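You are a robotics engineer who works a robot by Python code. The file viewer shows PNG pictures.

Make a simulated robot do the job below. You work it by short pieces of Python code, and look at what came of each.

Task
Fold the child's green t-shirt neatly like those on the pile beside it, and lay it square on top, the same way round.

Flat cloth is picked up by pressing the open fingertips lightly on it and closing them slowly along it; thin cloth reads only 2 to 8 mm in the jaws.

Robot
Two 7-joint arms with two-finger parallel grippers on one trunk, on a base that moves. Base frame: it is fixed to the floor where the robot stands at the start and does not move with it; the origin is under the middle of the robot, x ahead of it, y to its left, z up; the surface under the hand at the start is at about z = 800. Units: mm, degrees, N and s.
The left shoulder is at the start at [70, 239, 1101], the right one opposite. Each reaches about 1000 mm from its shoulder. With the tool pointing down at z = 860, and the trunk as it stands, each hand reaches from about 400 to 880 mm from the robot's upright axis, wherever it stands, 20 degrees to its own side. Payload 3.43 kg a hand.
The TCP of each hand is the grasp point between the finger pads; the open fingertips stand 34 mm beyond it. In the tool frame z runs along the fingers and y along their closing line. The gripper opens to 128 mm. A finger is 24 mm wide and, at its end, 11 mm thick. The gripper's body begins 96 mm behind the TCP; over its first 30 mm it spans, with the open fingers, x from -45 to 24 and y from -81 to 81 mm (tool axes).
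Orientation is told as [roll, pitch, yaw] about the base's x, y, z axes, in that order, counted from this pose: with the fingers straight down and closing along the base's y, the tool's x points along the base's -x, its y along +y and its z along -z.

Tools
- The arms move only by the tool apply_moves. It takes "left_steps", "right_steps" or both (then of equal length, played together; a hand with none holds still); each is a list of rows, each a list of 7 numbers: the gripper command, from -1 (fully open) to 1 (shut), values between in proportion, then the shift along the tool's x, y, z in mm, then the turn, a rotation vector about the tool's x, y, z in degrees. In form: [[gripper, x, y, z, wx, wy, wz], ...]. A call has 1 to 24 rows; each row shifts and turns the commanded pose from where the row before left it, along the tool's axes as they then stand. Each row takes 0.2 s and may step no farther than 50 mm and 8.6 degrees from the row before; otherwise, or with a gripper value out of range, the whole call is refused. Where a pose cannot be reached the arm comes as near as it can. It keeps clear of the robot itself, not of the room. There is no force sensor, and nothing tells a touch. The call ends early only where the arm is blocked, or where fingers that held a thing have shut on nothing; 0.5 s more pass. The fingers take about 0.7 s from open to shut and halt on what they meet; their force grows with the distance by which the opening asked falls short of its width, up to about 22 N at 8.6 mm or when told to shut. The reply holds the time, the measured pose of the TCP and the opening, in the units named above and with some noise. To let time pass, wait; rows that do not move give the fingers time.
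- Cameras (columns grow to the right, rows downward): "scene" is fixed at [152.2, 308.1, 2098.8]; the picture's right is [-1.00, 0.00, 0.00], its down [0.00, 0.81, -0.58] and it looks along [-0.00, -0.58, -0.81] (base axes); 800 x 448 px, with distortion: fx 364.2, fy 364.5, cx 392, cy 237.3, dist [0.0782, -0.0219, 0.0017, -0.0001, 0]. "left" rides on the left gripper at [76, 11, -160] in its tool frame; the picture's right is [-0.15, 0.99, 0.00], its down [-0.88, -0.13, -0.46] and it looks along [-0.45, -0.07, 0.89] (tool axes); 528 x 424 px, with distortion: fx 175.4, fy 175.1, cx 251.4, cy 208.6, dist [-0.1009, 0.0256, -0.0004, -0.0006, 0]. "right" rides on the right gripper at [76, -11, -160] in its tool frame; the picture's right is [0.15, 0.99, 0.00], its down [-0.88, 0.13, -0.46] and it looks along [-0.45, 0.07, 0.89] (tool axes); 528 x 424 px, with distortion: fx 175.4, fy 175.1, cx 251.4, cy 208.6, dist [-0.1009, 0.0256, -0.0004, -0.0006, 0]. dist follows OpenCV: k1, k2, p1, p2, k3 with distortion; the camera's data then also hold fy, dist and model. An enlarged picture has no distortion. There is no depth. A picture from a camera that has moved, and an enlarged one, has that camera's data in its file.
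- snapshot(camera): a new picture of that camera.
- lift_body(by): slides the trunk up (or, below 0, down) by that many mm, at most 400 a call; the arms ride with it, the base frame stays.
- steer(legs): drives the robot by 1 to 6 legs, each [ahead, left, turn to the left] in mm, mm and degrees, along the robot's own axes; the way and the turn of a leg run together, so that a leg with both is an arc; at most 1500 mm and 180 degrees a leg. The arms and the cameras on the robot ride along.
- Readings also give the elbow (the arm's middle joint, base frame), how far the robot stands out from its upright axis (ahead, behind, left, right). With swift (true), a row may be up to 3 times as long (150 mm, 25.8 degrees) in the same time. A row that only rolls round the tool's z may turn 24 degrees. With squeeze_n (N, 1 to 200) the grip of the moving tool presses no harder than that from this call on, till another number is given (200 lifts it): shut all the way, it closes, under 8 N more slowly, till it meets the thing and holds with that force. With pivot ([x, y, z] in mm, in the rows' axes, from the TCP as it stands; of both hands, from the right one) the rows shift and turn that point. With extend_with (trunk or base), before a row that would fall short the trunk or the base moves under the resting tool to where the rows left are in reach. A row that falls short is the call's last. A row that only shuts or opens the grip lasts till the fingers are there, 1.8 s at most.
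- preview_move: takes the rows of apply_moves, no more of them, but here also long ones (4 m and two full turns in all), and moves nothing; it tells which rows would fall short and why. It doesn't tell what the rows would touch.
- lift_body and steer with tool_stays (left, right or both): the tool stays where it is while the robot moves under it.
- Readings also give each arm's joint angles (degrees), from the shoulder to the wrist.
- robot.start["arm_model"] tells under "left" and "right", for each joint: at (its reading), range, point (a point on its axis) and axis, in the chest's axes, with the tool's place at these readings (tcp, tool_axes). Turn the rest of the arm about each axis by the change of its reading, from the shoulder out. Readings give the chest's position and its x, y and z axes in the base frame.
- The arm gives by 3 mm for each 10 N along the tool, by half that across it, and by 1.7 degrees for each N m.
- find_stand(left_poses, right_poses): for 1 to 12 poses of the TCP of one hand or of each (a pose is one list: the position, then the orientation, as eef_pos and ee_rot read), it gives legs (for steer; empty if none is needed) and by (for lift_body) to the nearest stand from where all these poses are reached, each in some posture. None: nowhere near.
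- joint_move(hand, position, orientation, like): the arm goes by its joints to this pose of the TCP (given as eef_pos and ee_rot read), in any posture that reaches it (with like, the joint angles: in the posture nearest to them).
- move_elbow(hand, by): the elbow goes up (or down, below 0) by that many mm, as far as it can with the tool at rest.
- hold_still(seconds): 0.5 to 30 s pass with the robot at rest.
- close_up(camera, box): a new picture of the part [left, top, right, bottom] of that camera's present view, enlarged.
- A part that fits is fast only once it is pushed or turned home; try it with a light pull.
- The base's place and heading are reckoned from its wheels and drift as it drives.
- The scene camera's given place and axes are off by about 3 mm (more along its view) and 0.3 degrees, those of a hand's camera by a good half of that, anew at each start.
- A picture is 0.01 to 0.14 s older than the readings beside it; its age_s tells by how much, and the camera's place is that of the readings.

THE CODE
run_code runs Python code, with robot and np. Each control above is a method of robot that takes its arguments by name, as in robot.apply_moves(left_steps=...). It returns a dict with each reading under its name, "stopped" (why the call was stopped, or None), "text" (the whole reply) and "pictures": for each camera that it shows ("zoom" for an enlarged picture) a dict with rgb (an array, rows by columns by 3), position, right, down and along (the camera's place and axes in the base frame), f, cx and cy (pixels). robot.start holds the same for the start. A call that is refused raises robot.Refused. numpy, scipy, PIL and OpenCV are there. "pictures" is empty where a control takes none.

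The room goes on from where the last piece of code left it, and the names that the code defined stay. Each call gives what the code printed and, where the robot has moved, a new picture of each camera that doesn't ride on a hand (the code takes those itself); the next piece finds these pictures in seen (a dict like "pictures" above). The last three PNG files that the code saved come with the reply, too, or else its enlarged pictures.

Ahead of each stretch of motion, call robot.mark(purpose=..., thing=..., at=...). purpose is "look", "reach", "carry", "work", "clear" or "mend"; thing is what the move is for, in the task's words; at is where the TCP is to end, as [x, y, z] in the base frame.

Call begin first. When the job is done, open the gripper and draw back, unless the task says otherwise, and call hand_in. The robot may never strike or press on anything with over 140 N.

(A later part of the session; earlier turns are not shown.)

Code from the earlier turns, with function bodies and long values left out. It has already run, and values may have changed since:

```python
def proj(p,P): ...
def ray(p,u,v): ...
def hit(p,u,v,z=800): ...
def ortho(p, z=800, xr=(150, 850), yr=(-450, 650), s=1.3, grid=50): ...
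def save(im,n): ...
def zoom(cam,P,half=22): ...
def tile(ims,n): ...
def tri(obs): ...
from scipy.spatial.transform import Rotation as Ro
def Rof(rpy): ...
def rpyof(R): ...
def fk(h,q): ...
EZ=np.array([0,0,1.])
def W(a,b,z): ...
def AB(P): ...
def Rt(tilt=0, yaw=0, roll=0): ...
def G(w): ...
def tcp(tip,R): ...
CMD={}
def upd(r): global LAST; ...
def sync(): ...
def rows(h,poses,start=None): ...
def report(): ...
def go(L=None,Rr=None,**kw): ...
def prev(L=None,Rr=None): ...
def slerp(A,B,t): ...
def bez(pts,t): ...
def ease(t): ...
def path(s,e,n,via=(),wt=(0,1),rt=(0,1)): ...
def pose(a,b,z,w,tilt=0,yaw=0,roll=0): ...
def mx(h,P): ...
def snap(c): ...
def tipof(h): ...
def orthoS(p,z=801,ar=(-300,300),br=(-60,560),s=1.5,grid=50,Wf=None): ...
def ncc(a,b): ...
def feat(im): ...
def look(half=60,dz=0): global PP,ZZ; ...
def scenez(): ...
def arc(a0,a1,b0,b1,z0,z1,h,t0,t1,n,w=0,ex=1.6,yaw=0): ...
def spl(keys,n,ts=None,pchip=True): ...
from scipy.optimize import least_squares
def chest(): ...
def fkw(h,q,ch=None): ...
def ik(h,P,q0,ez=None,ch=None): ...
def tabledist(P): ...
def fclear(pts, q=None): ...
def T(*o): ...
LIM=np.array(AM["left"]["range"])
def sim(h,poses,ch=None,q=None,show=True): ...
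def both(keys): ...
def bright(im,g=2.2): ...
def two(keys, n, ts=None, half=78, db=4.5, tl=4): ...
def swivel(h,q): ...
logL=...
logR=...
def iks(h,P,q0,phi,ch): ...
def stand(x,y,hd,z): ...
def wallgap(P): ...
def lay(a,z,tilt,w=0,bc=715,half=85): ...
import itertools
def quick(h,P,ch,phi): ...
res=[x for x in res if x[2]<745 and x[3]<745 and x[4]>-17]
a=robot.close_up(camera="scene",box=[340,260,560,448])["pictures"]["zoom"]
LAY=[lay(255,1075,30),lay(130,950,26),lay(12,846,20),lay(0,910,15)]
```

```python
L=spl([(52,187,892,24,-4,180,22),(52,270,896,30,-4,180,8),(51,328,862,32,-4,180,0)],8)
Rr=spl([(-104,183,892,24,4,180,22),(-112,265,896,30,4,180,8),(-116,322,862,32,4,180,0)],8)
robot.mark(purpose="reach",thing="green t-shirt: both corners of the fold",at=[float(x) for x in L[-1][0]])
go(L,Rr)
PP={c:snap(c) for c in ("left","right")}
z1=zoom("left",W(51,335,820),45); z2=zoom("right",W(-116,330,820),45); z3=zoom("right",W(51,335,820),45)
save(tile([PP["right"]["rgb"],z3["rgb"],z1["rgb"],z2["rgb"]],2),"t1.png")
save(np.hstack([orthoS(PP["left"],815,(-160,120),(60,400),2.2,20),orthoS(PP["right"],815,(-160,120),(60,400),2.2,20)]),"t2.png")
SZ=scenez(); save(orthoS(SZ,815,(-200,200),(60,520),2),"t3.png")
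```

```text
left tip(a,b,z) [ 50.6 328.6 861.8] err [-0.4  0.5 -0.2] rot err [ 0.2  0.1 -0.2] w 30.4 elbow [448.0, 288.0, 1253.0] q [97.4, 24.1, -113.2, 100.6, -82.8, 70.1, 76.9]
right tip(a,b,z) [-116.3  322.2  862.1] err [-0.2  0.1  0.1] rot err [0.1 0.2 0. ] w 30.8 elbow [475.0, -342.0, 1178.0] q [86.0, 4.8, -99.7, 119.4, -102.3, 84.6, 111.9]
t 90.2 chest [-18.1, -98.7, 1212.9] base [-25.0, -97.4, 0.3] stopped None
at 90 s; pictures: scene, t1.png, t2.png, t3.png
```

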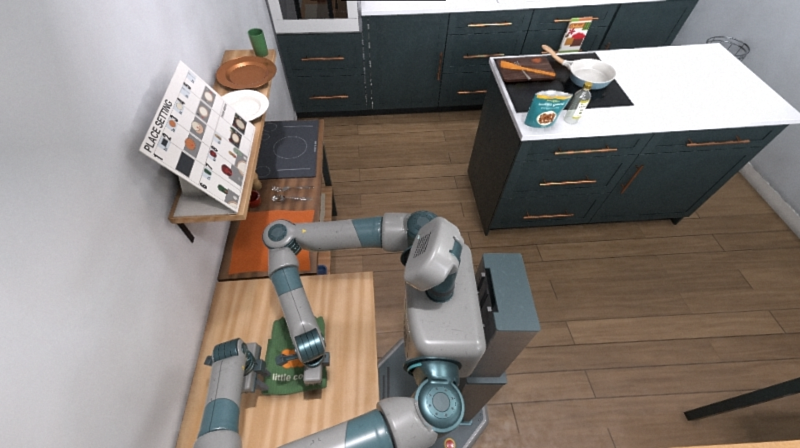

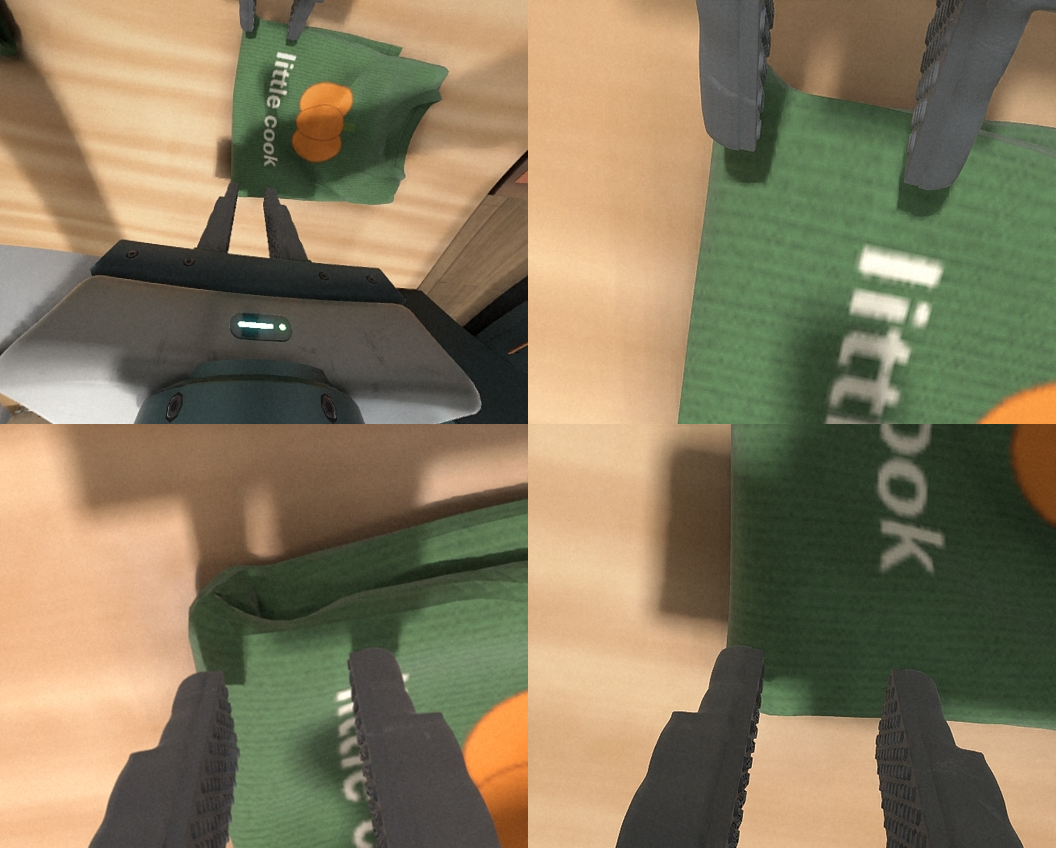

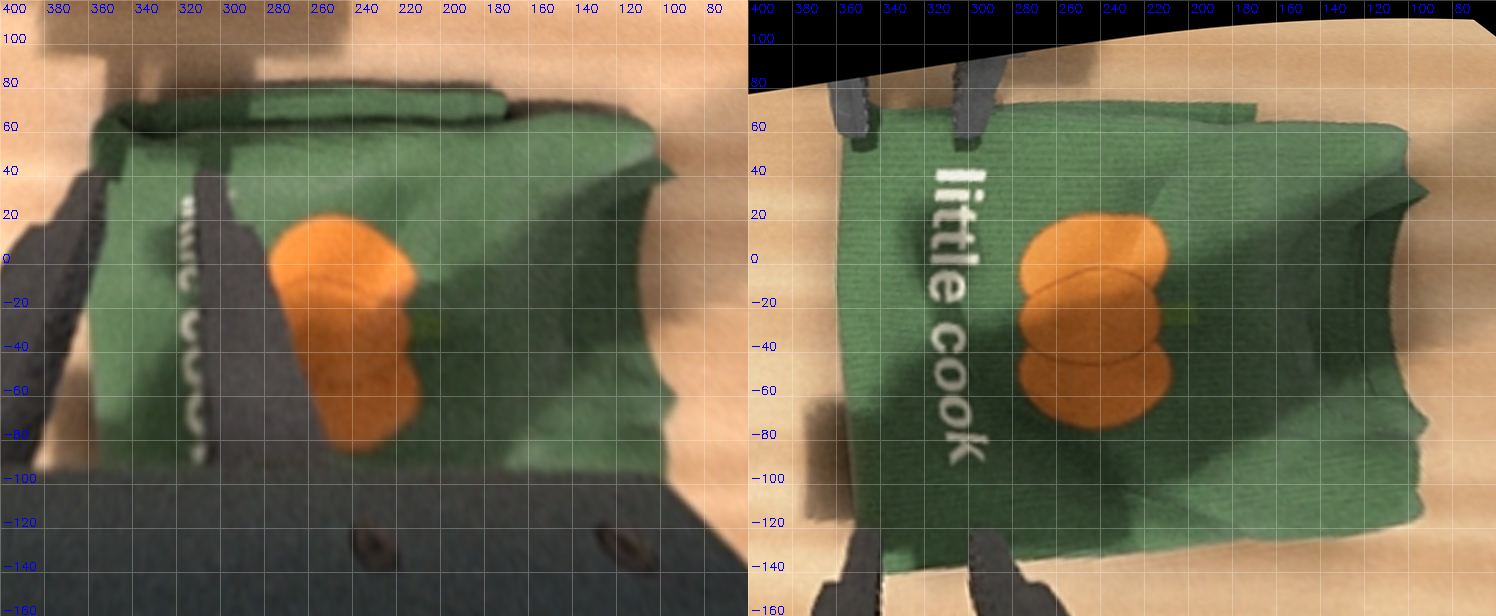

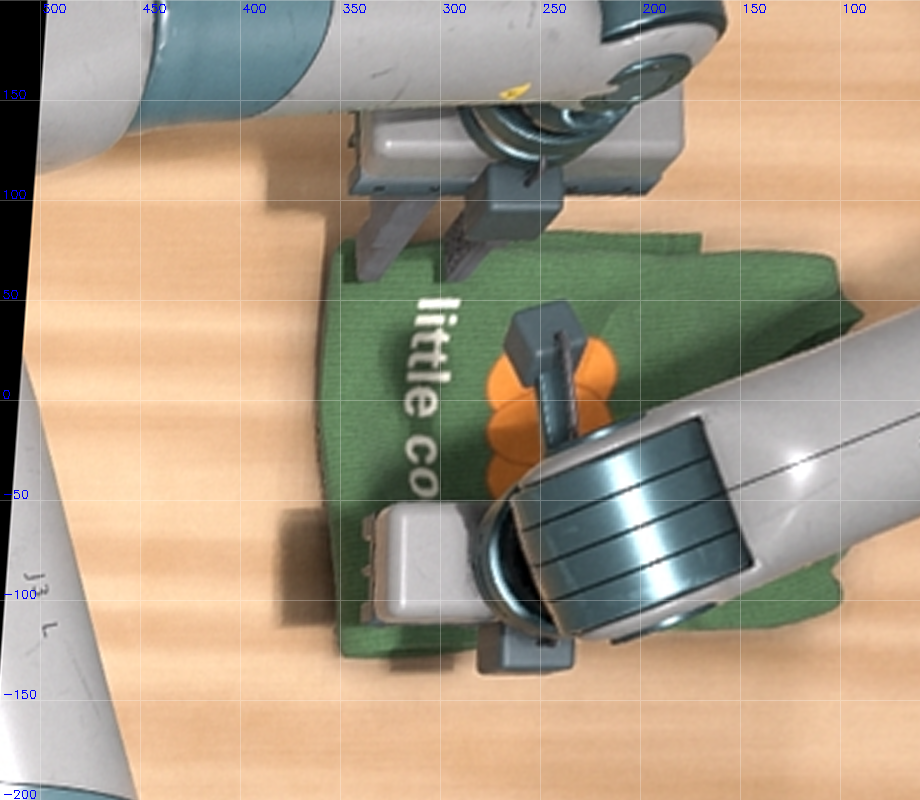

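```python
def two2(keys,n,ts=None): return two(keys,n,ts,half=82,db=3.5)
eL=pose(46,329,808,33,-4,180); eR=pose(-118,322,808,33,4,180)
robot.mark(purpose="reach",thing="green t-shirt: both corners of the fold",at=[float(x) for x in eL[0]])
go(path(CMD["left"],eL,7),path(CMD["right"],eR,7))
def look2(h=45):
    global PP,z1,z2,z3
    PP={c:snap(c) for c in ("left","right")}
    z1=zoom("left",tipof("left"),h); z2=zoom("right",tipof("right"),h); z3=zoom("right",tipof("left"),h)
    save(tile([PP["right"]["rgb"],z3["rgb"],z1["rgb"],bright(z2["rgb"],1.5)],2),"t1.png")
look2()
```

```text
left tip(a,b,z) [ 46.4 328.9 809.8] err [ 0.2 -0.2  1.8] rot err [ 0.1 -0.3 -0.1] w 33.1 elbow [451.0, 283.0, 1219.0] q [92.9, 23.4, -115.0, 99.4, -87.6, 66.8, 78.1]
right tip(a,b,z) [-118.3  321.9  809.8] err [-0.4 -0.1  1.8] rot err [ 0.  -0.1 -0.1] w 33.1 elbow [471.0, -340.0, 1144.0] q [81.8, 4.4, -104.5, 117.4, -108.4, 82.2, 112.0]
t 92.4 chest [-18.9, -98.8, 1212.6] base [-25.0, -97.5, 0.3] stopped None
at 93 s; pictures: scene, t1.png
```

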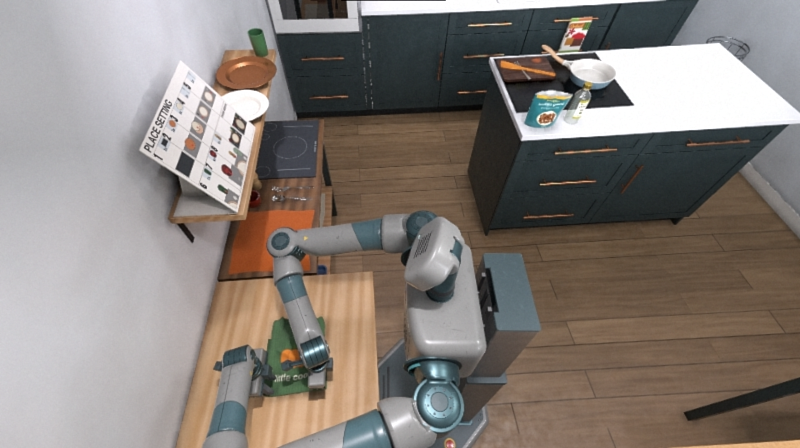

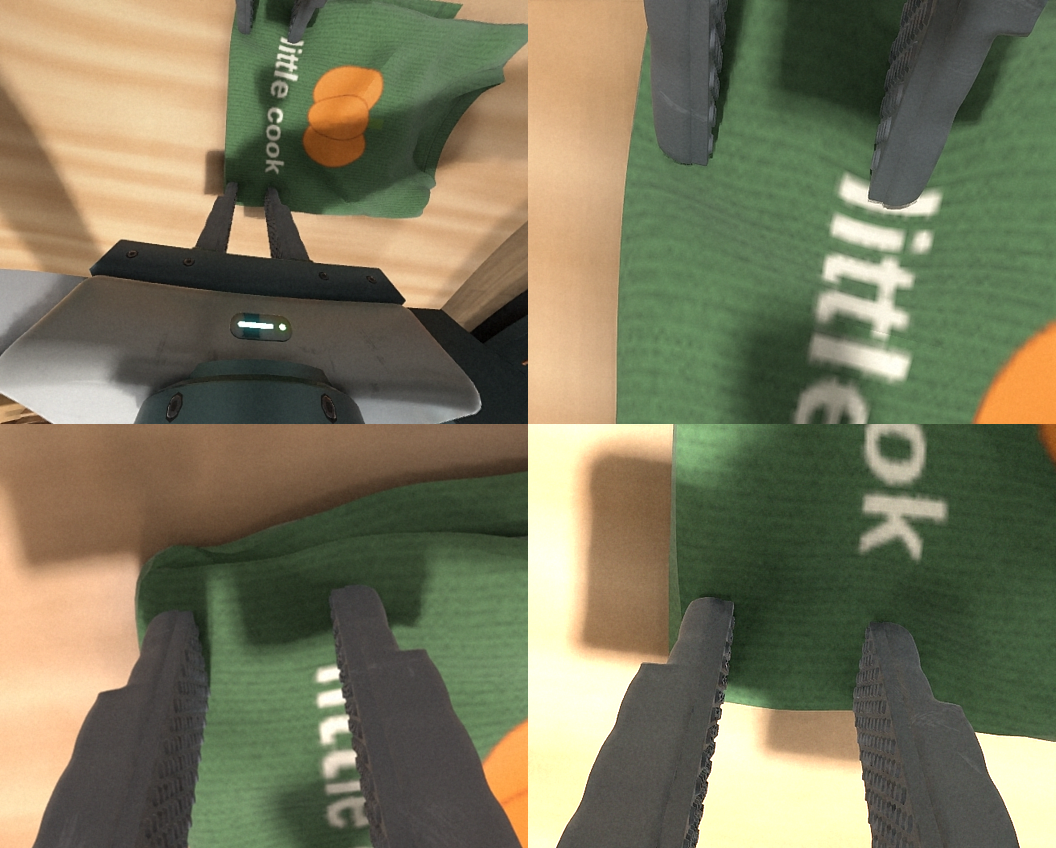

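```python
ws=[29,25,21,17,13,8,0,0]
robot.mark(purpose="work",thing="green t-shirt: pinch both corners of the fold",at=[float(x) for x in eL[0]])
go([pose(46,329,807.3,w,-4,180) for w in ws],[pose(-118,322,807.3,w,4,180) for w in ws])
look2()
save(np.hstack([orthoS(PP["left"],815,(-160,120),(60,400),2.2,20),orthoS(PP["right"],815,(-160,120),(60,400),2.2,20)]),"t2.png")
```

```text
left tip(a,b,z) [ 46.3 328.6 809.7] err [ 0.3 -0.3  2.4] rot err [-0.1 -0.1  0.1] w 4.2 elbow [451.0, 283.0, 1219.0] q [92.7, 23.4, -114.9, 99.3, -87.4, 66.8, 78.1]
right tip(a,b,z) [-118.2  322.8  809.2] err [-0.4  0.6  1.9] rot err [ 0.3 -0.2 -0.1] w 8.7 elbow [471.0, -341.0, 1143.0] q [81.7, 4.5, -104.4, 117.5, -108.7, 81.9, 112.0]
t 100.0 chest [-19.0, -98.6, 1212.6] base [-25.0, -97.4, 0.3] stopped None
at 101 s; pictures: scene, t1.png, t2.png
```

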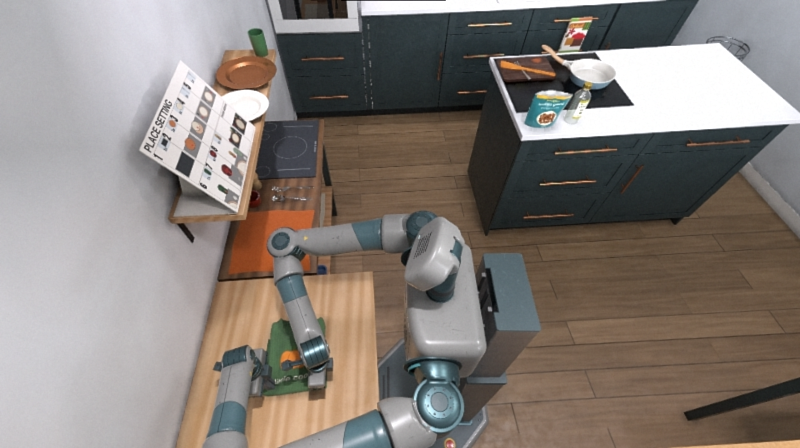

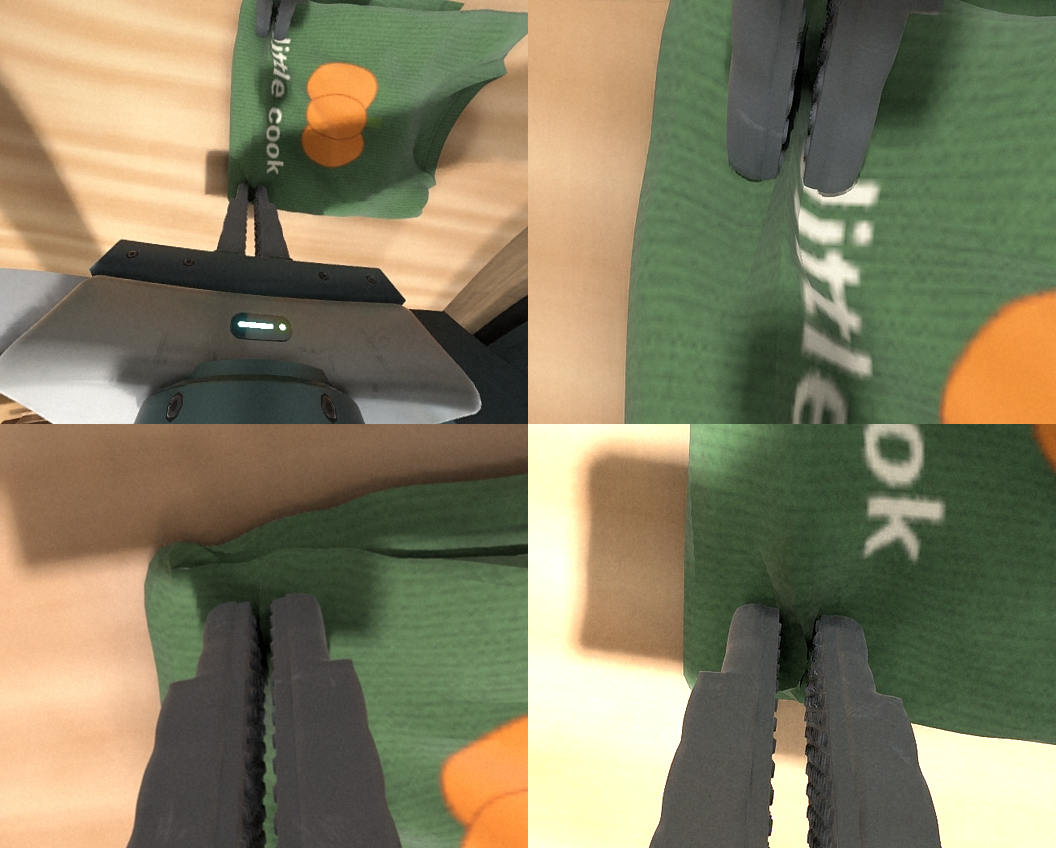

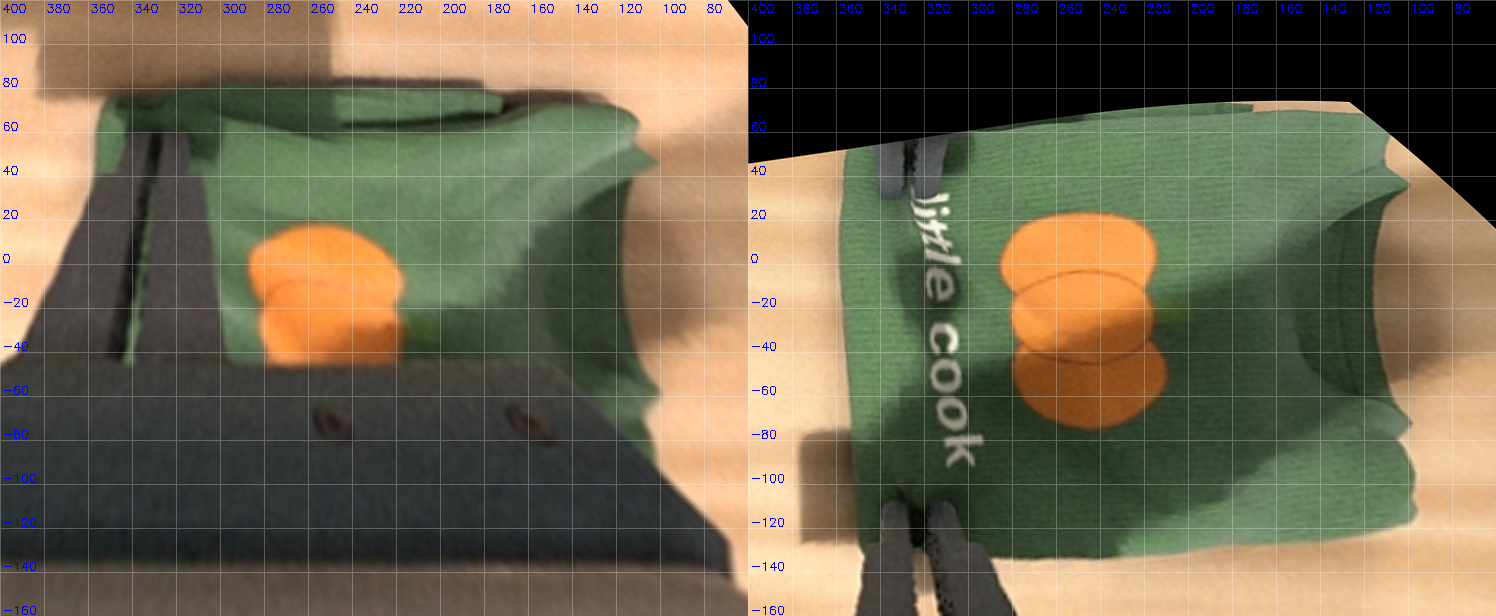

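```python
L,Rr=two2([(-36,325.5,809,0,0),(-36,322,850,0,0),(-36,322,930,0,0)],9,[0,.45,1])
robot.mark(purpose="carry",thing="folded green t-shirt",at=[float(x) for x in L[-1][0]])
go(L,Rr)
def look3():
    global PP,z1,z2,SZ
    PP={c:snap(c) for c in ("left","right")}
    z1=zoom("left",tipof("left")-[0,0,60],70); z2=zoom("right",(tipof("right")+tipof("left"))/2-[0,0,40],110)
    save(tile([PP["left"]["rgb"],PP["right"]["rgb"],z1["rgb"],z2["rgb"]],2),"t1.png")
    SZ=scenez(); save(SZ["rgb"],"t2.png")
look3()
```

```text
left tip(a,b,z) [ 46.  325.6 930.1] err [-0.   0.1  0.1] rot err [ 0.  -0.   0.1] w 2.3 elbow [439.0, 294.0, 1291.0] q [102.9, 25.1, -109.8, 102.6, -77.4, 74.6, 77.2]
right tip(a,b,z) [-118.8  318.   930. ] err [-0.8 -0.4 -0. ] rot err [-0.2 -0.1 -0. ] w 2.7 elbow [476.0, -346.0, 1227.0] q [92.2, 5.3, -93.9, 121.6, -94.0, 87.5, 112.5]
t 103.1 chest [-18.3, -98.6, 1212.1] base [-25.0, -97.4, 0.3] stopped None
at 103 s; pictures: scene, t1.png, t2.png
```

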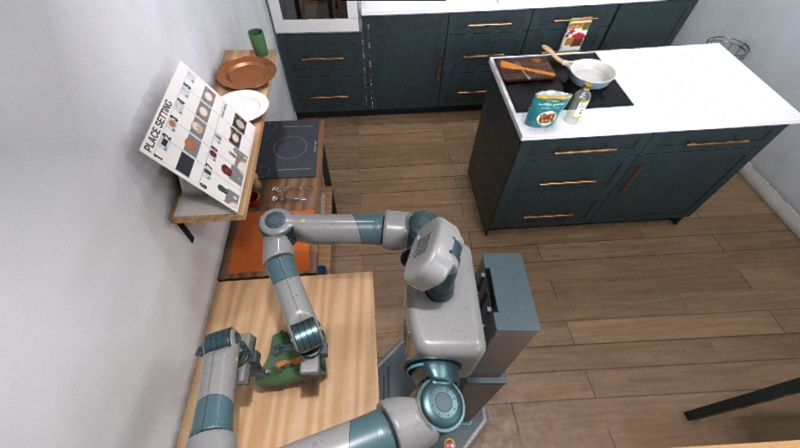

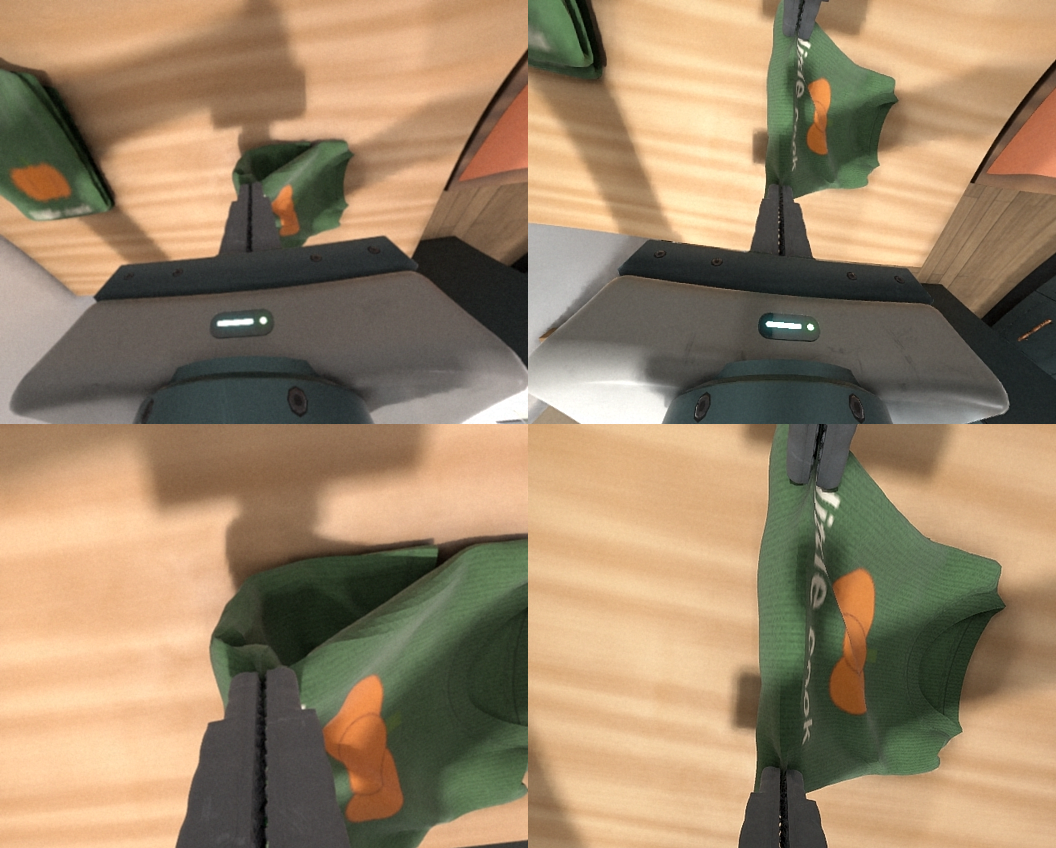

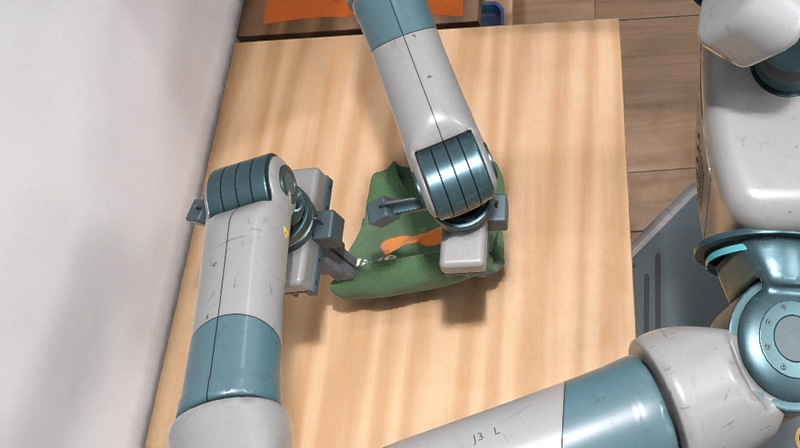

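```python
L,Rr=two2([(-36,322,930,0,0),(-36,330,1010,0,0),(-36,345,1088,0,0)],9)
t=prev(L,Rr); print(t)
robot.mark(purpose="carry",thing="folded green t-shirt",at=[float(x) for x in L[-1][0]])
go(L,Rr); look3()
z3=zoom("right",tipof("left")-[0,0,5],22); z4=zoom("right",tipof("right"),22); z5=zoom("left",tipof("left")-[0,0,130],45)
save(np.hstack([z3["rgb"],bright(z4["rgb"],1.5),z5["rgb"]]),"t3.png")
```

```text
every row is in reach
left tip(a,b,z) [  45.   348.  1088.3] err [-0.9 -0.5  0.3] rot err [-0.1  0.1  0.1] w 2.3 elbow [405.0, 315.0, 1373.0] q [115.1, 28.2, -102.8, 100.1, -64.8, 87.0, 72.5]
right tip(a,b,z) [-118.4  341.8 1087.4] err [-0.5  0.4 -0.6] rot err [-0.3 -0.1 -0.1] w 2.7 elbow [460.0, -327.0, 1330.0] q [105.1, 2.7, -80.1, 114.3, -75.9, 94.9, 109.2]
t 106.6 chest [-18.3, -98.4, 1212.3] base [-25.0, -97.4, 0.3] stopped None
at 109 s; pictures: scene, t1.png, t2.png, t3.png
```

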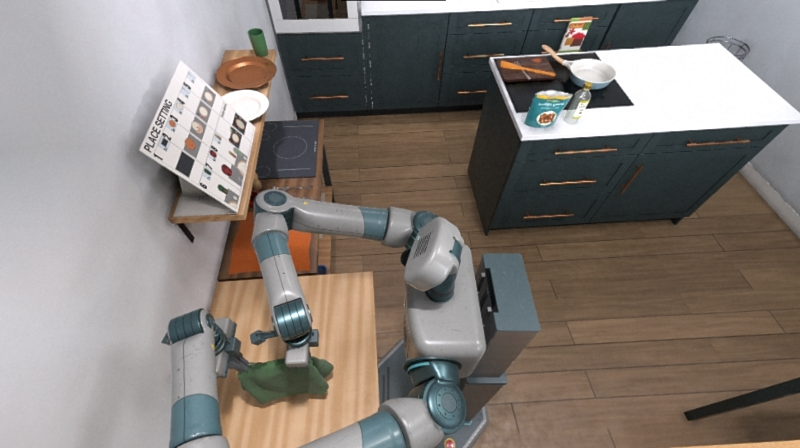

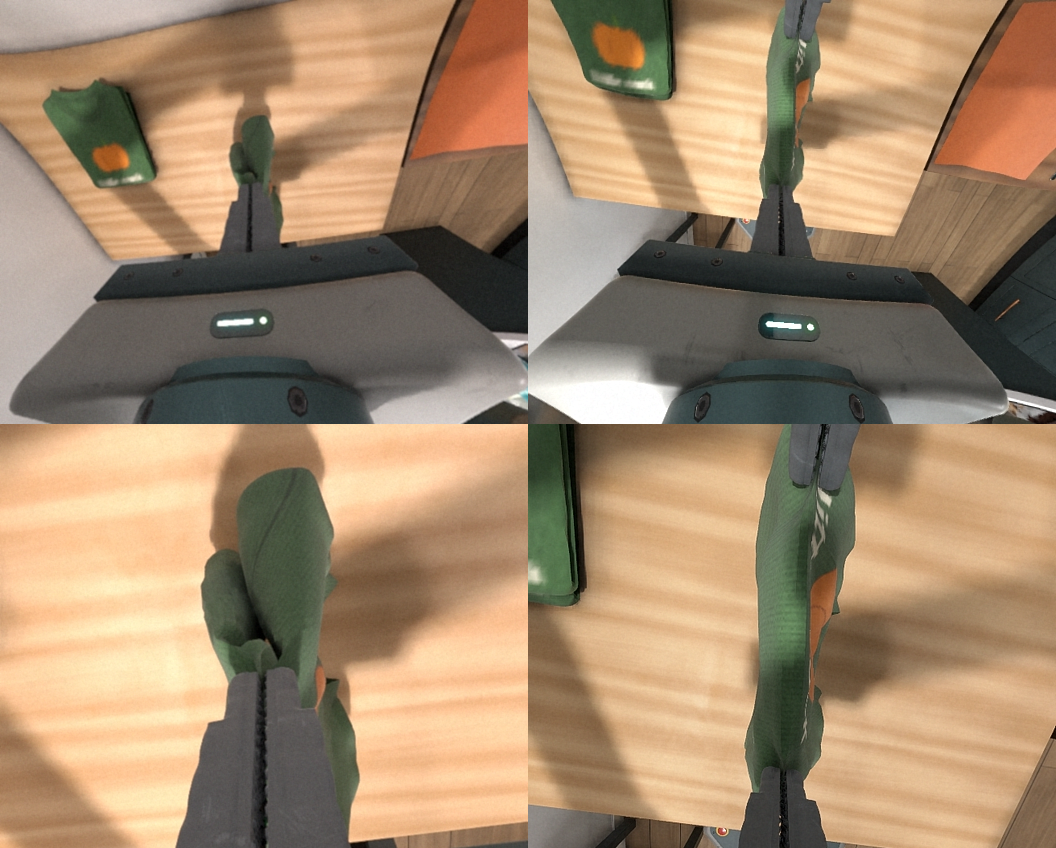

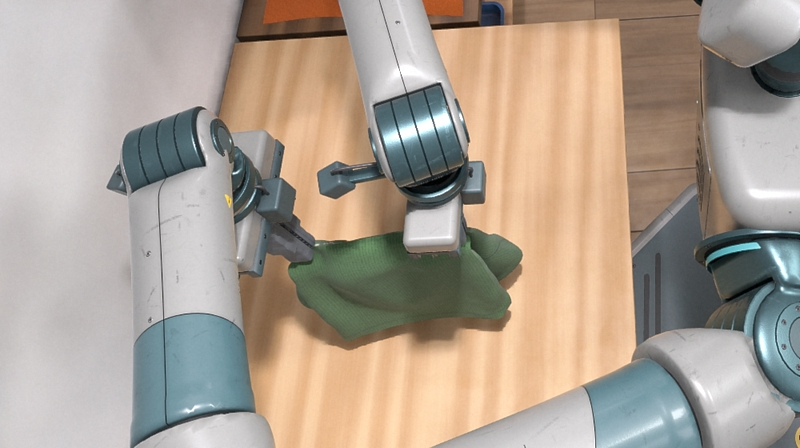

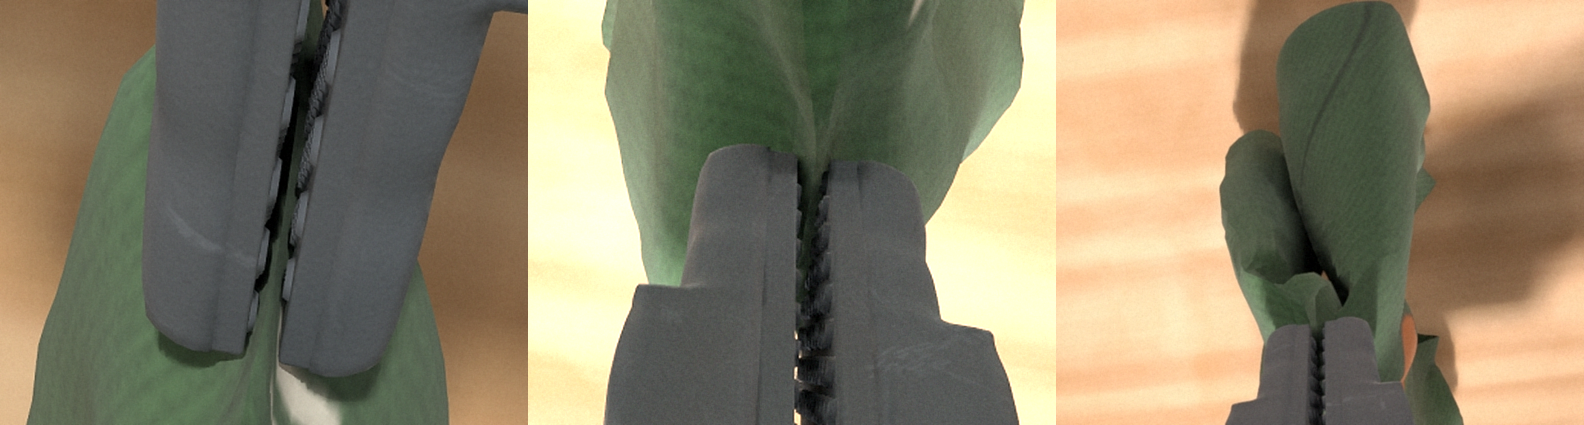

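```python
print("cam",AB(PP["left"]["position"]).round(),AB(PP["right"]["position"]).round())
for z in (850,880,910,940,980):
    print(z,"farlobe",AB(hit(z1,290,468-424,z)).round(),"hemlobe",AB(hit(z1,222,549-424,z)).round(),"| scene near lobe",AB(hit(SZ,521,255,z)).round(),"hem near",AB(hit(SZ,503,318,z)).round(),"hem far",AB(hit(SZ,346,338,z)).round())
a=robot.close_up(camera="scene",box=[225,340,345,420])["pictures"]["zoom"]; save(a["rgb"],"t2.png")
z6=zoom("left",W(-90,335,870),40); z7=zoom("right",W(30,335,900),50); z8=zoom("right",W(-110,335,900),45)
save(np.hstack([z6["rgb"],z7["rgb"],z8["rgb"]]),"t3.png")
```

```text
cam [ 135.  337. 1276.] [ -57.  353. 1286.]
850 farlobe [114. 317. 850.] hemlobe [ 65. 378. 850.] | scene near lobe [-154.  299.  850.] hem near [-132.  377.  850.] hem far [ 67. 387. 850.]
880 farlobe [116. 318. 880.] hemlobe [ 70. 375. 880.] | scene near lobe [-158.  308.  880.] hem near [-137.  384.  880.] hem far [ 57. 394. 880.]
910 farlobe [117. 320. 910.] hemlobe [ 75. 372. 910.] | scene near lobe [-162.  317.  910.] hem near [-141.  391.  910.] hem far [ 48. 401. 910.]
940 farlobe [119. 321. 940.] hemlobe [ 80. 369. 940.] | scene near lobe [-166.  326.  940.] hem near [-146.  398.  940.] hem far [ 39. 408. 940.]
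980 farlobe [121. 323. 980.] hemlobe [ 87. 365. 980.] | scene near lobe [-171.  337.  980.] hem near [-152.  408.  980.] hem far [ 26. 417. 980.]
at 112 s; pictures: t2.png, t3.png
```

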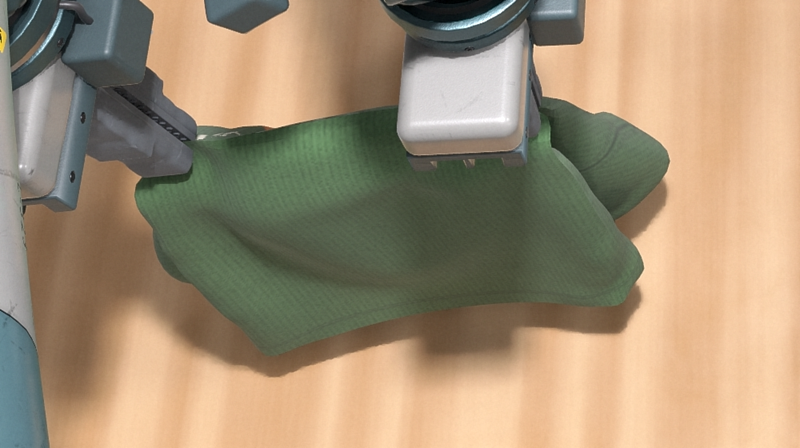

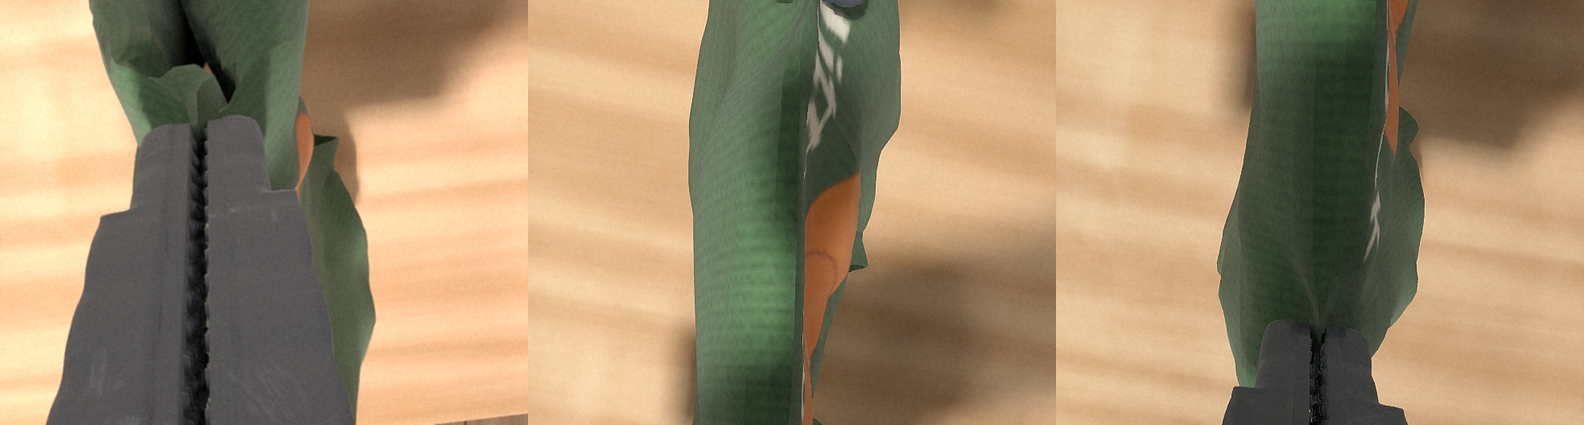

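```python
keys=[(-36,345,1088,0,0),(-36,470,1082,0,14),(-36,540,1060,0,24),(-36,505,1026,0,24),(-36,455,982,0,24),(-36,372,900,0,25),(-36,285,824,0,26)]
ts=[0,.15,.29,.42,.54,.76,1]
L,Rr=two2(keys,24,ts)
t=prev(L,Rr); print(mx("left",L),mx("right",Rr),t)
sim("right",Rr[3::4]); sim("left",L[3::4])
```

```text
(np.float64(37.7), np.float64(4.2)) (np.float64(37.7), np.float64(4.2)) every row is in reach
   r [100.  -6. -79. 106. -86.  83. 110.] err 0.0 margin 17.0 j 2 elbow [ 463. -261. 1296.] wrist [ 357.   57. 1340.]
   r [ 95.  -8. -81. 106. -95.  75. 112.] err 0.0 margin 15.0 j 2 elbow [ 465. -245. 1255.] wrist [ 356.   72. 1296.]
   r [  90.    0.  -85.  116. -101.   73.  114.] err 0.0 margin 23.0 j 2 elbow [ 476. -306. 1218.] wrist [ 360.   11. 1243.]
   r [  84.   10.  -90.  124. -108.   71.  113.] err 0.0 margin 20.0 j 4 elbow [ 473. -377. 1170.] wrist [ 365.  -57. 1179.]
   r [  79.   20.  -95.  129. -116.   67.  109.] err 0.0 margin 15.0 j 4 elbow [ 454. -449. 1128.] wrist [ 370. -122. 1119.]
   r [  74.   29.  -99.  130. -121.   61.  103.] err 0.0 margin 14.0 j 4 elbow [ 421. -518. 1100.] wrist [ 374. -185. 1066.]
   l [ 118.   35. -110.  103.  -71.   98.   67.] err 0.0 margin 17.0 j 6 elbow [ 378.  362. 1376.] wrist [ 558.   78. 1340.]
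   l [ 117.   36. -116.  106.  -77.  100.   67.] err 0.0 margin 15.0 j 6 elbow [ 377.  371. 1365.] wrist [ 557.   94. 1296.]
   l [ 111.   28. -116.  104.  -78.   96.   74.] err 0.0 margin 19.0 j 6 elbow [ 416.  321. 1341.] wrist [ 561.   32. 1243.]
   l [ 105.   19. -116.   99.  -80.   92.   79.] err 0.0 margin 23.0 j 6 elbow [ 451.  257. 1303.] wrist [ 566.  -36. 1179.]
   l [  98.   10. -117.   92.  -81.   90.   82.] err 0.0 margin 25.0 j 6 elbow [ 472.  191. 1259.] wrist [ 570. -101. 1119.]
   l [  92.    1. -118.   81.  -83.   89.   82.] err 0.0 margin 24.0 j 2 elbow [ 477.  124. 1215.] wrist [ 575. -163. 1066.]
at 115 s; pictures: scene
```

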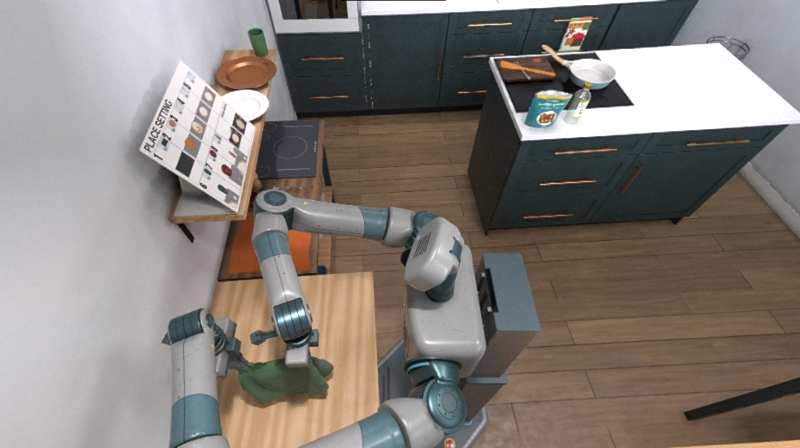

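```python
L,Rr=two2(keys[:3],10)
robot.mark(purpose="mend",thing="green t-shirt: lay it back to redo the shoulder creases",at=[float(x) for x in two2(keys[-2:],1)[0][0][0]])
go(L,Rr)
L,Rr=two2(keys[2:],22,[0,.2,.38,.68,1]); print(mx("left",L))
if not LAST["stopped"]: go(L,Rr)
PP={c:snap(c) for c in ("left","right")}
z1=zoom("left",W(20,420,820),70); z2=zoom("right",W(-36,420,820),90)
save(tile([PP["left"]["rgb"],PP["right"]["rgb"],z1["rgb"],z2["rgb"]],2),"t1.png")
SZ=scenez(); save(SZ["rgb"],"t2.png"); save(np.hstack([orthoS(SZ,815,(-220,200),(200,640)),orthoS(PP["right"],815,(-220,200),(200,640))]),"t3.png")
```

```text
left tip(a,b,z) [  45.   543.7 1059.8] err [-1.   0.2 -0.2] rot err [-0.1 -0.1  0.2] w 2.3 elbow [368.0, 376.0, 1373.0] q [118.5, 37.2, -115.4, 106.7, -76.2, 100.7, 67.3]
right tip(a,b,z) [-118.5  537.1 1059.8] err [-0.7  0.7 -0.2] rot err [-0.1 -0.1 -0.2] w 2.3 elbow [461.0, -239.0, 1265.0] q [96.3, -9.1, -80.4, 105.0, -94.6, 76.0, 112.9]
t 117.5 chest [-18.5, -97.2, 1213.1] base [-25.0, -97.4, 0.3] stopped None
(np.float64(18.1), np.float64(0.2))
left tip(a,b,z) [ 46.2 287.9 824.3] err [ 0.2 -0.6  0.3] rot err [ 0.   0.  -0.2] w 2.3 elbow [476.0, 125.0, 1219.0] q [92.8, 1.8, -117.8, 82.3, -82.7, 89.2, 82.8]
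right tip(a,b,z) [-118.3  281.4  824. ] err [-0.3  0.   0. ] rot err [-0.2 -0.  -0.2] w 2.3 elbow [422.0, -516.0, 1102.0] q [74.4, 28.6, -99.8, 131.0, -121.6, 62.0, 104.1]
t 123.5 chest [-18.1, -100.2, 1212.4] base [-25.0, -97.5, 0.3] stopped None
at 124 s; pictures: scene, t1.png, t2.png, t3.png
```

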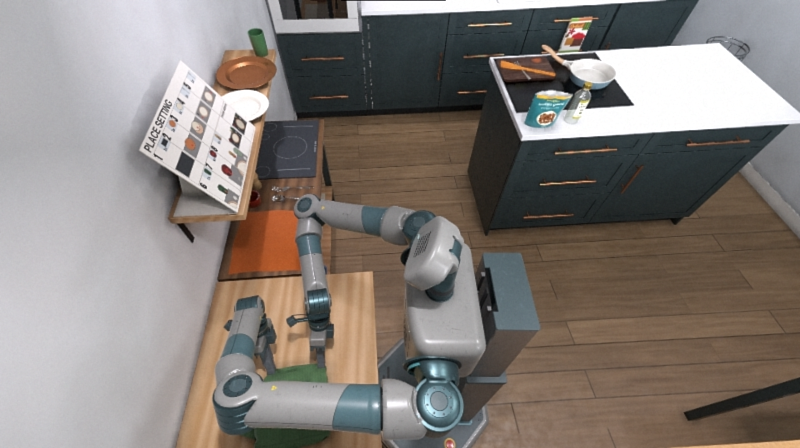

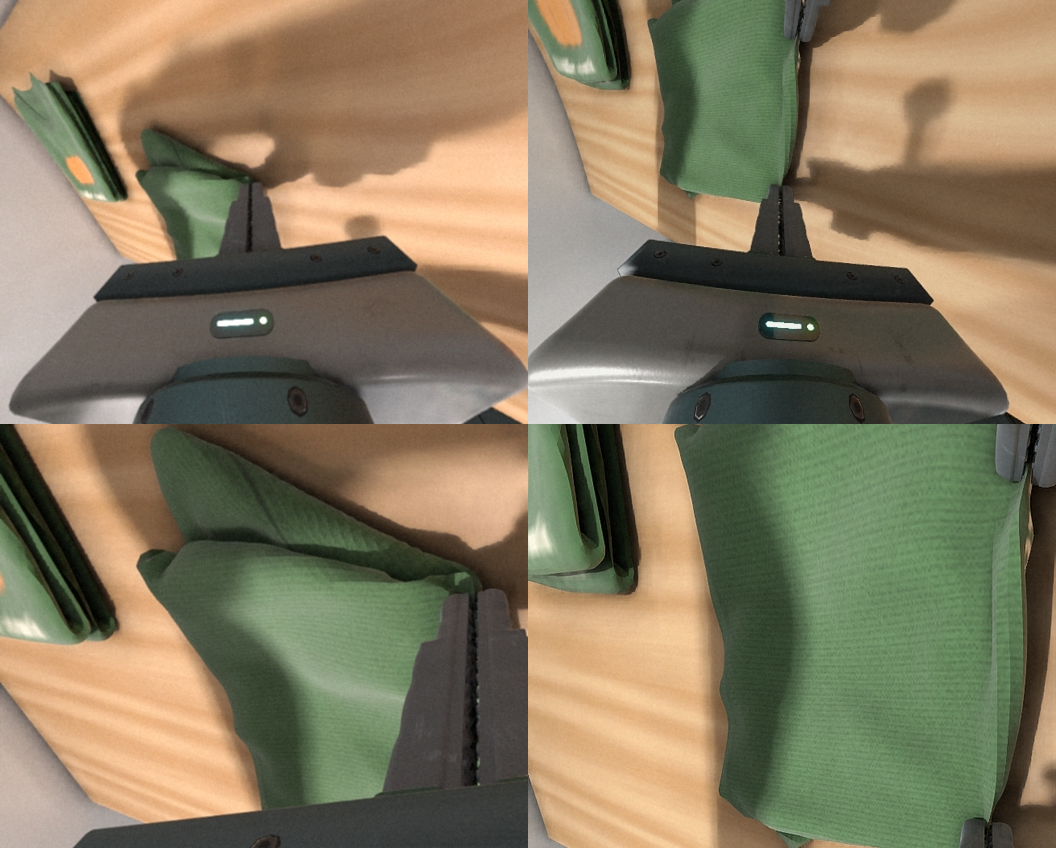

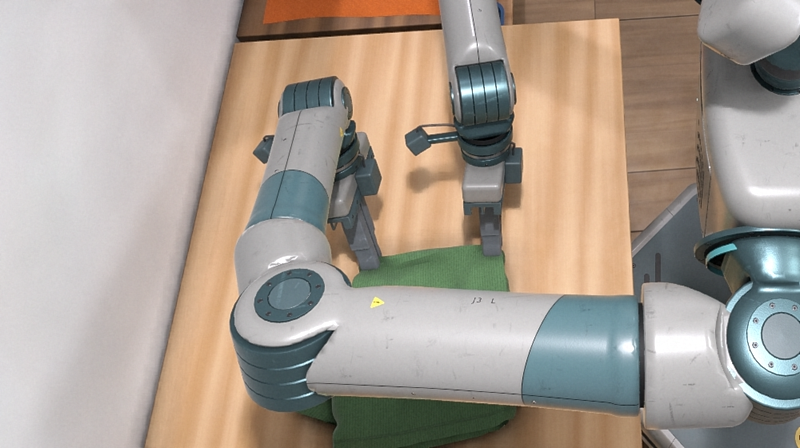

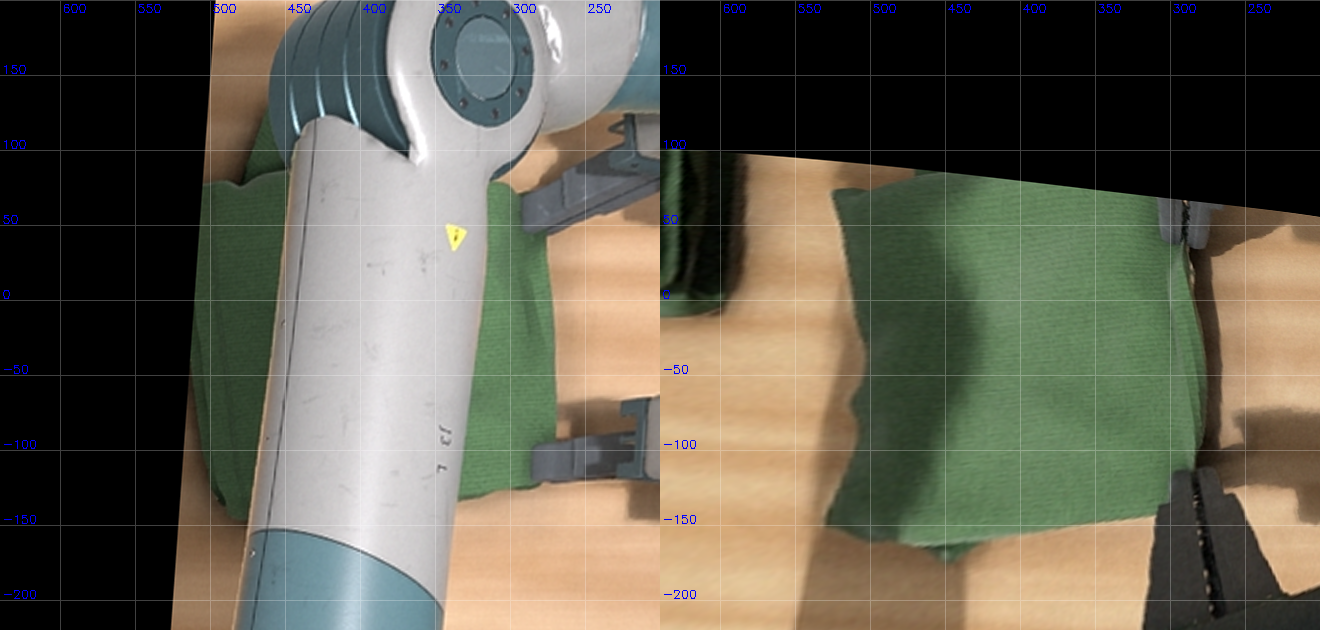

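```python
ts=[0,.18,.42,.75,1]
L=spl([(46,288.5,824,0,-4,180,26),(46,286,826,24,-4,180,26),(47,290,885,34,-4,180,20),(49,420,905,38,-4,180,6),(50,478,885,38,-4,180,0)],16,ts)
Rr=spl([(-118,281.5,824,0,4,180,26),(-118,279,826,24,4,180,26),(-119,284,885,34,4,180,20),(-122,416,905,38,4,180,6),(-124,476,885,38,4,180,0)],16,ts)
t=prev(L,Rr); print(mx("left",L),mx("right",Rr),t); sim("right",Rr[3::4])
robot.mark(purpose="mend",thing="green t-shirt: reach for the hem's corners",at=[float(x) for x in L[-1][0]])
if t.startswith("every"):
    go(L,Rr)
    PP={c:snap(c) for c in ("left","right")}
    z1=zoom("left",W(50,480,820),55); z2=zoom("right",W(-124,480,820),55)
    save(tile([PP["left"]["rgb"],PP["right"]["rgb"],z1["rgb"],z2["rgb"]],2),"t1.png")
    save(np.hstack([orthoS(PP["left"],820,(-200,160),(240,580),2.2,20),orthoS(PP["right"],820,(-200,160),(240,580),2.2,20)]),"t2.png")
```

```text
(np.float64(34.1), np.float64(3.0)) (np.float64(34.4), np.float64(3.0)) every row is in reach
   r [  76.   29.  -99.  131. -119.   63.  104.] err 0.0 margin 13.0 j 4 elbow [ 426. -516. 1113.] wrist [ 374. -183. 1081.]
   r [  85.   19.  -96.  130. -108.   72.  110.] err 0.0 margin 14.0 j 4 elbow [ 461. -450. 1173.] wrist [ 368. -126. 1150.]
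   r [ 89.  -4. -95. 112. -99.  81. 113.] err 0.0 margin 19.0 j 2 elbow [ 473. -276. 1202.] wrist [ 354.   39. 1173.]
   r [ 88. -16. -98.  98. -97.  85. 110.] err 0.0 margin 7.0 j 2 elbow [ 451. -192. 1195.] wrist [ 346.  127. 1154.]
left tip(a,b,z) [ 50.  478.2 885.7] err [-0.1  0.2  0.7] rot err [-0.1 -0.2  0. ] w 37.2 elbow [375.0, 414.0, 1253.0] q [99.0, 43.7, -111.4, 108.0, -85.1, 75.0, 65.9]
right tip(a,b,z) [-124.3  476.8  884.4] err [-0.2  0.7 -0.6] rot err [ 0.2  0.2 -0.2] w 37.2 elbow [451.0, -193.0, 1198.0] q [88.6, -15.5, -97.7, 98.7, -96.4, 84.2, 111.1]
t 128.0 chest [-18.4, -97.1, 1212.4] base [-25.0, -97.4, 0.3] stopped None
at 128 s; pictures: scene, t1.png, t2.png
```

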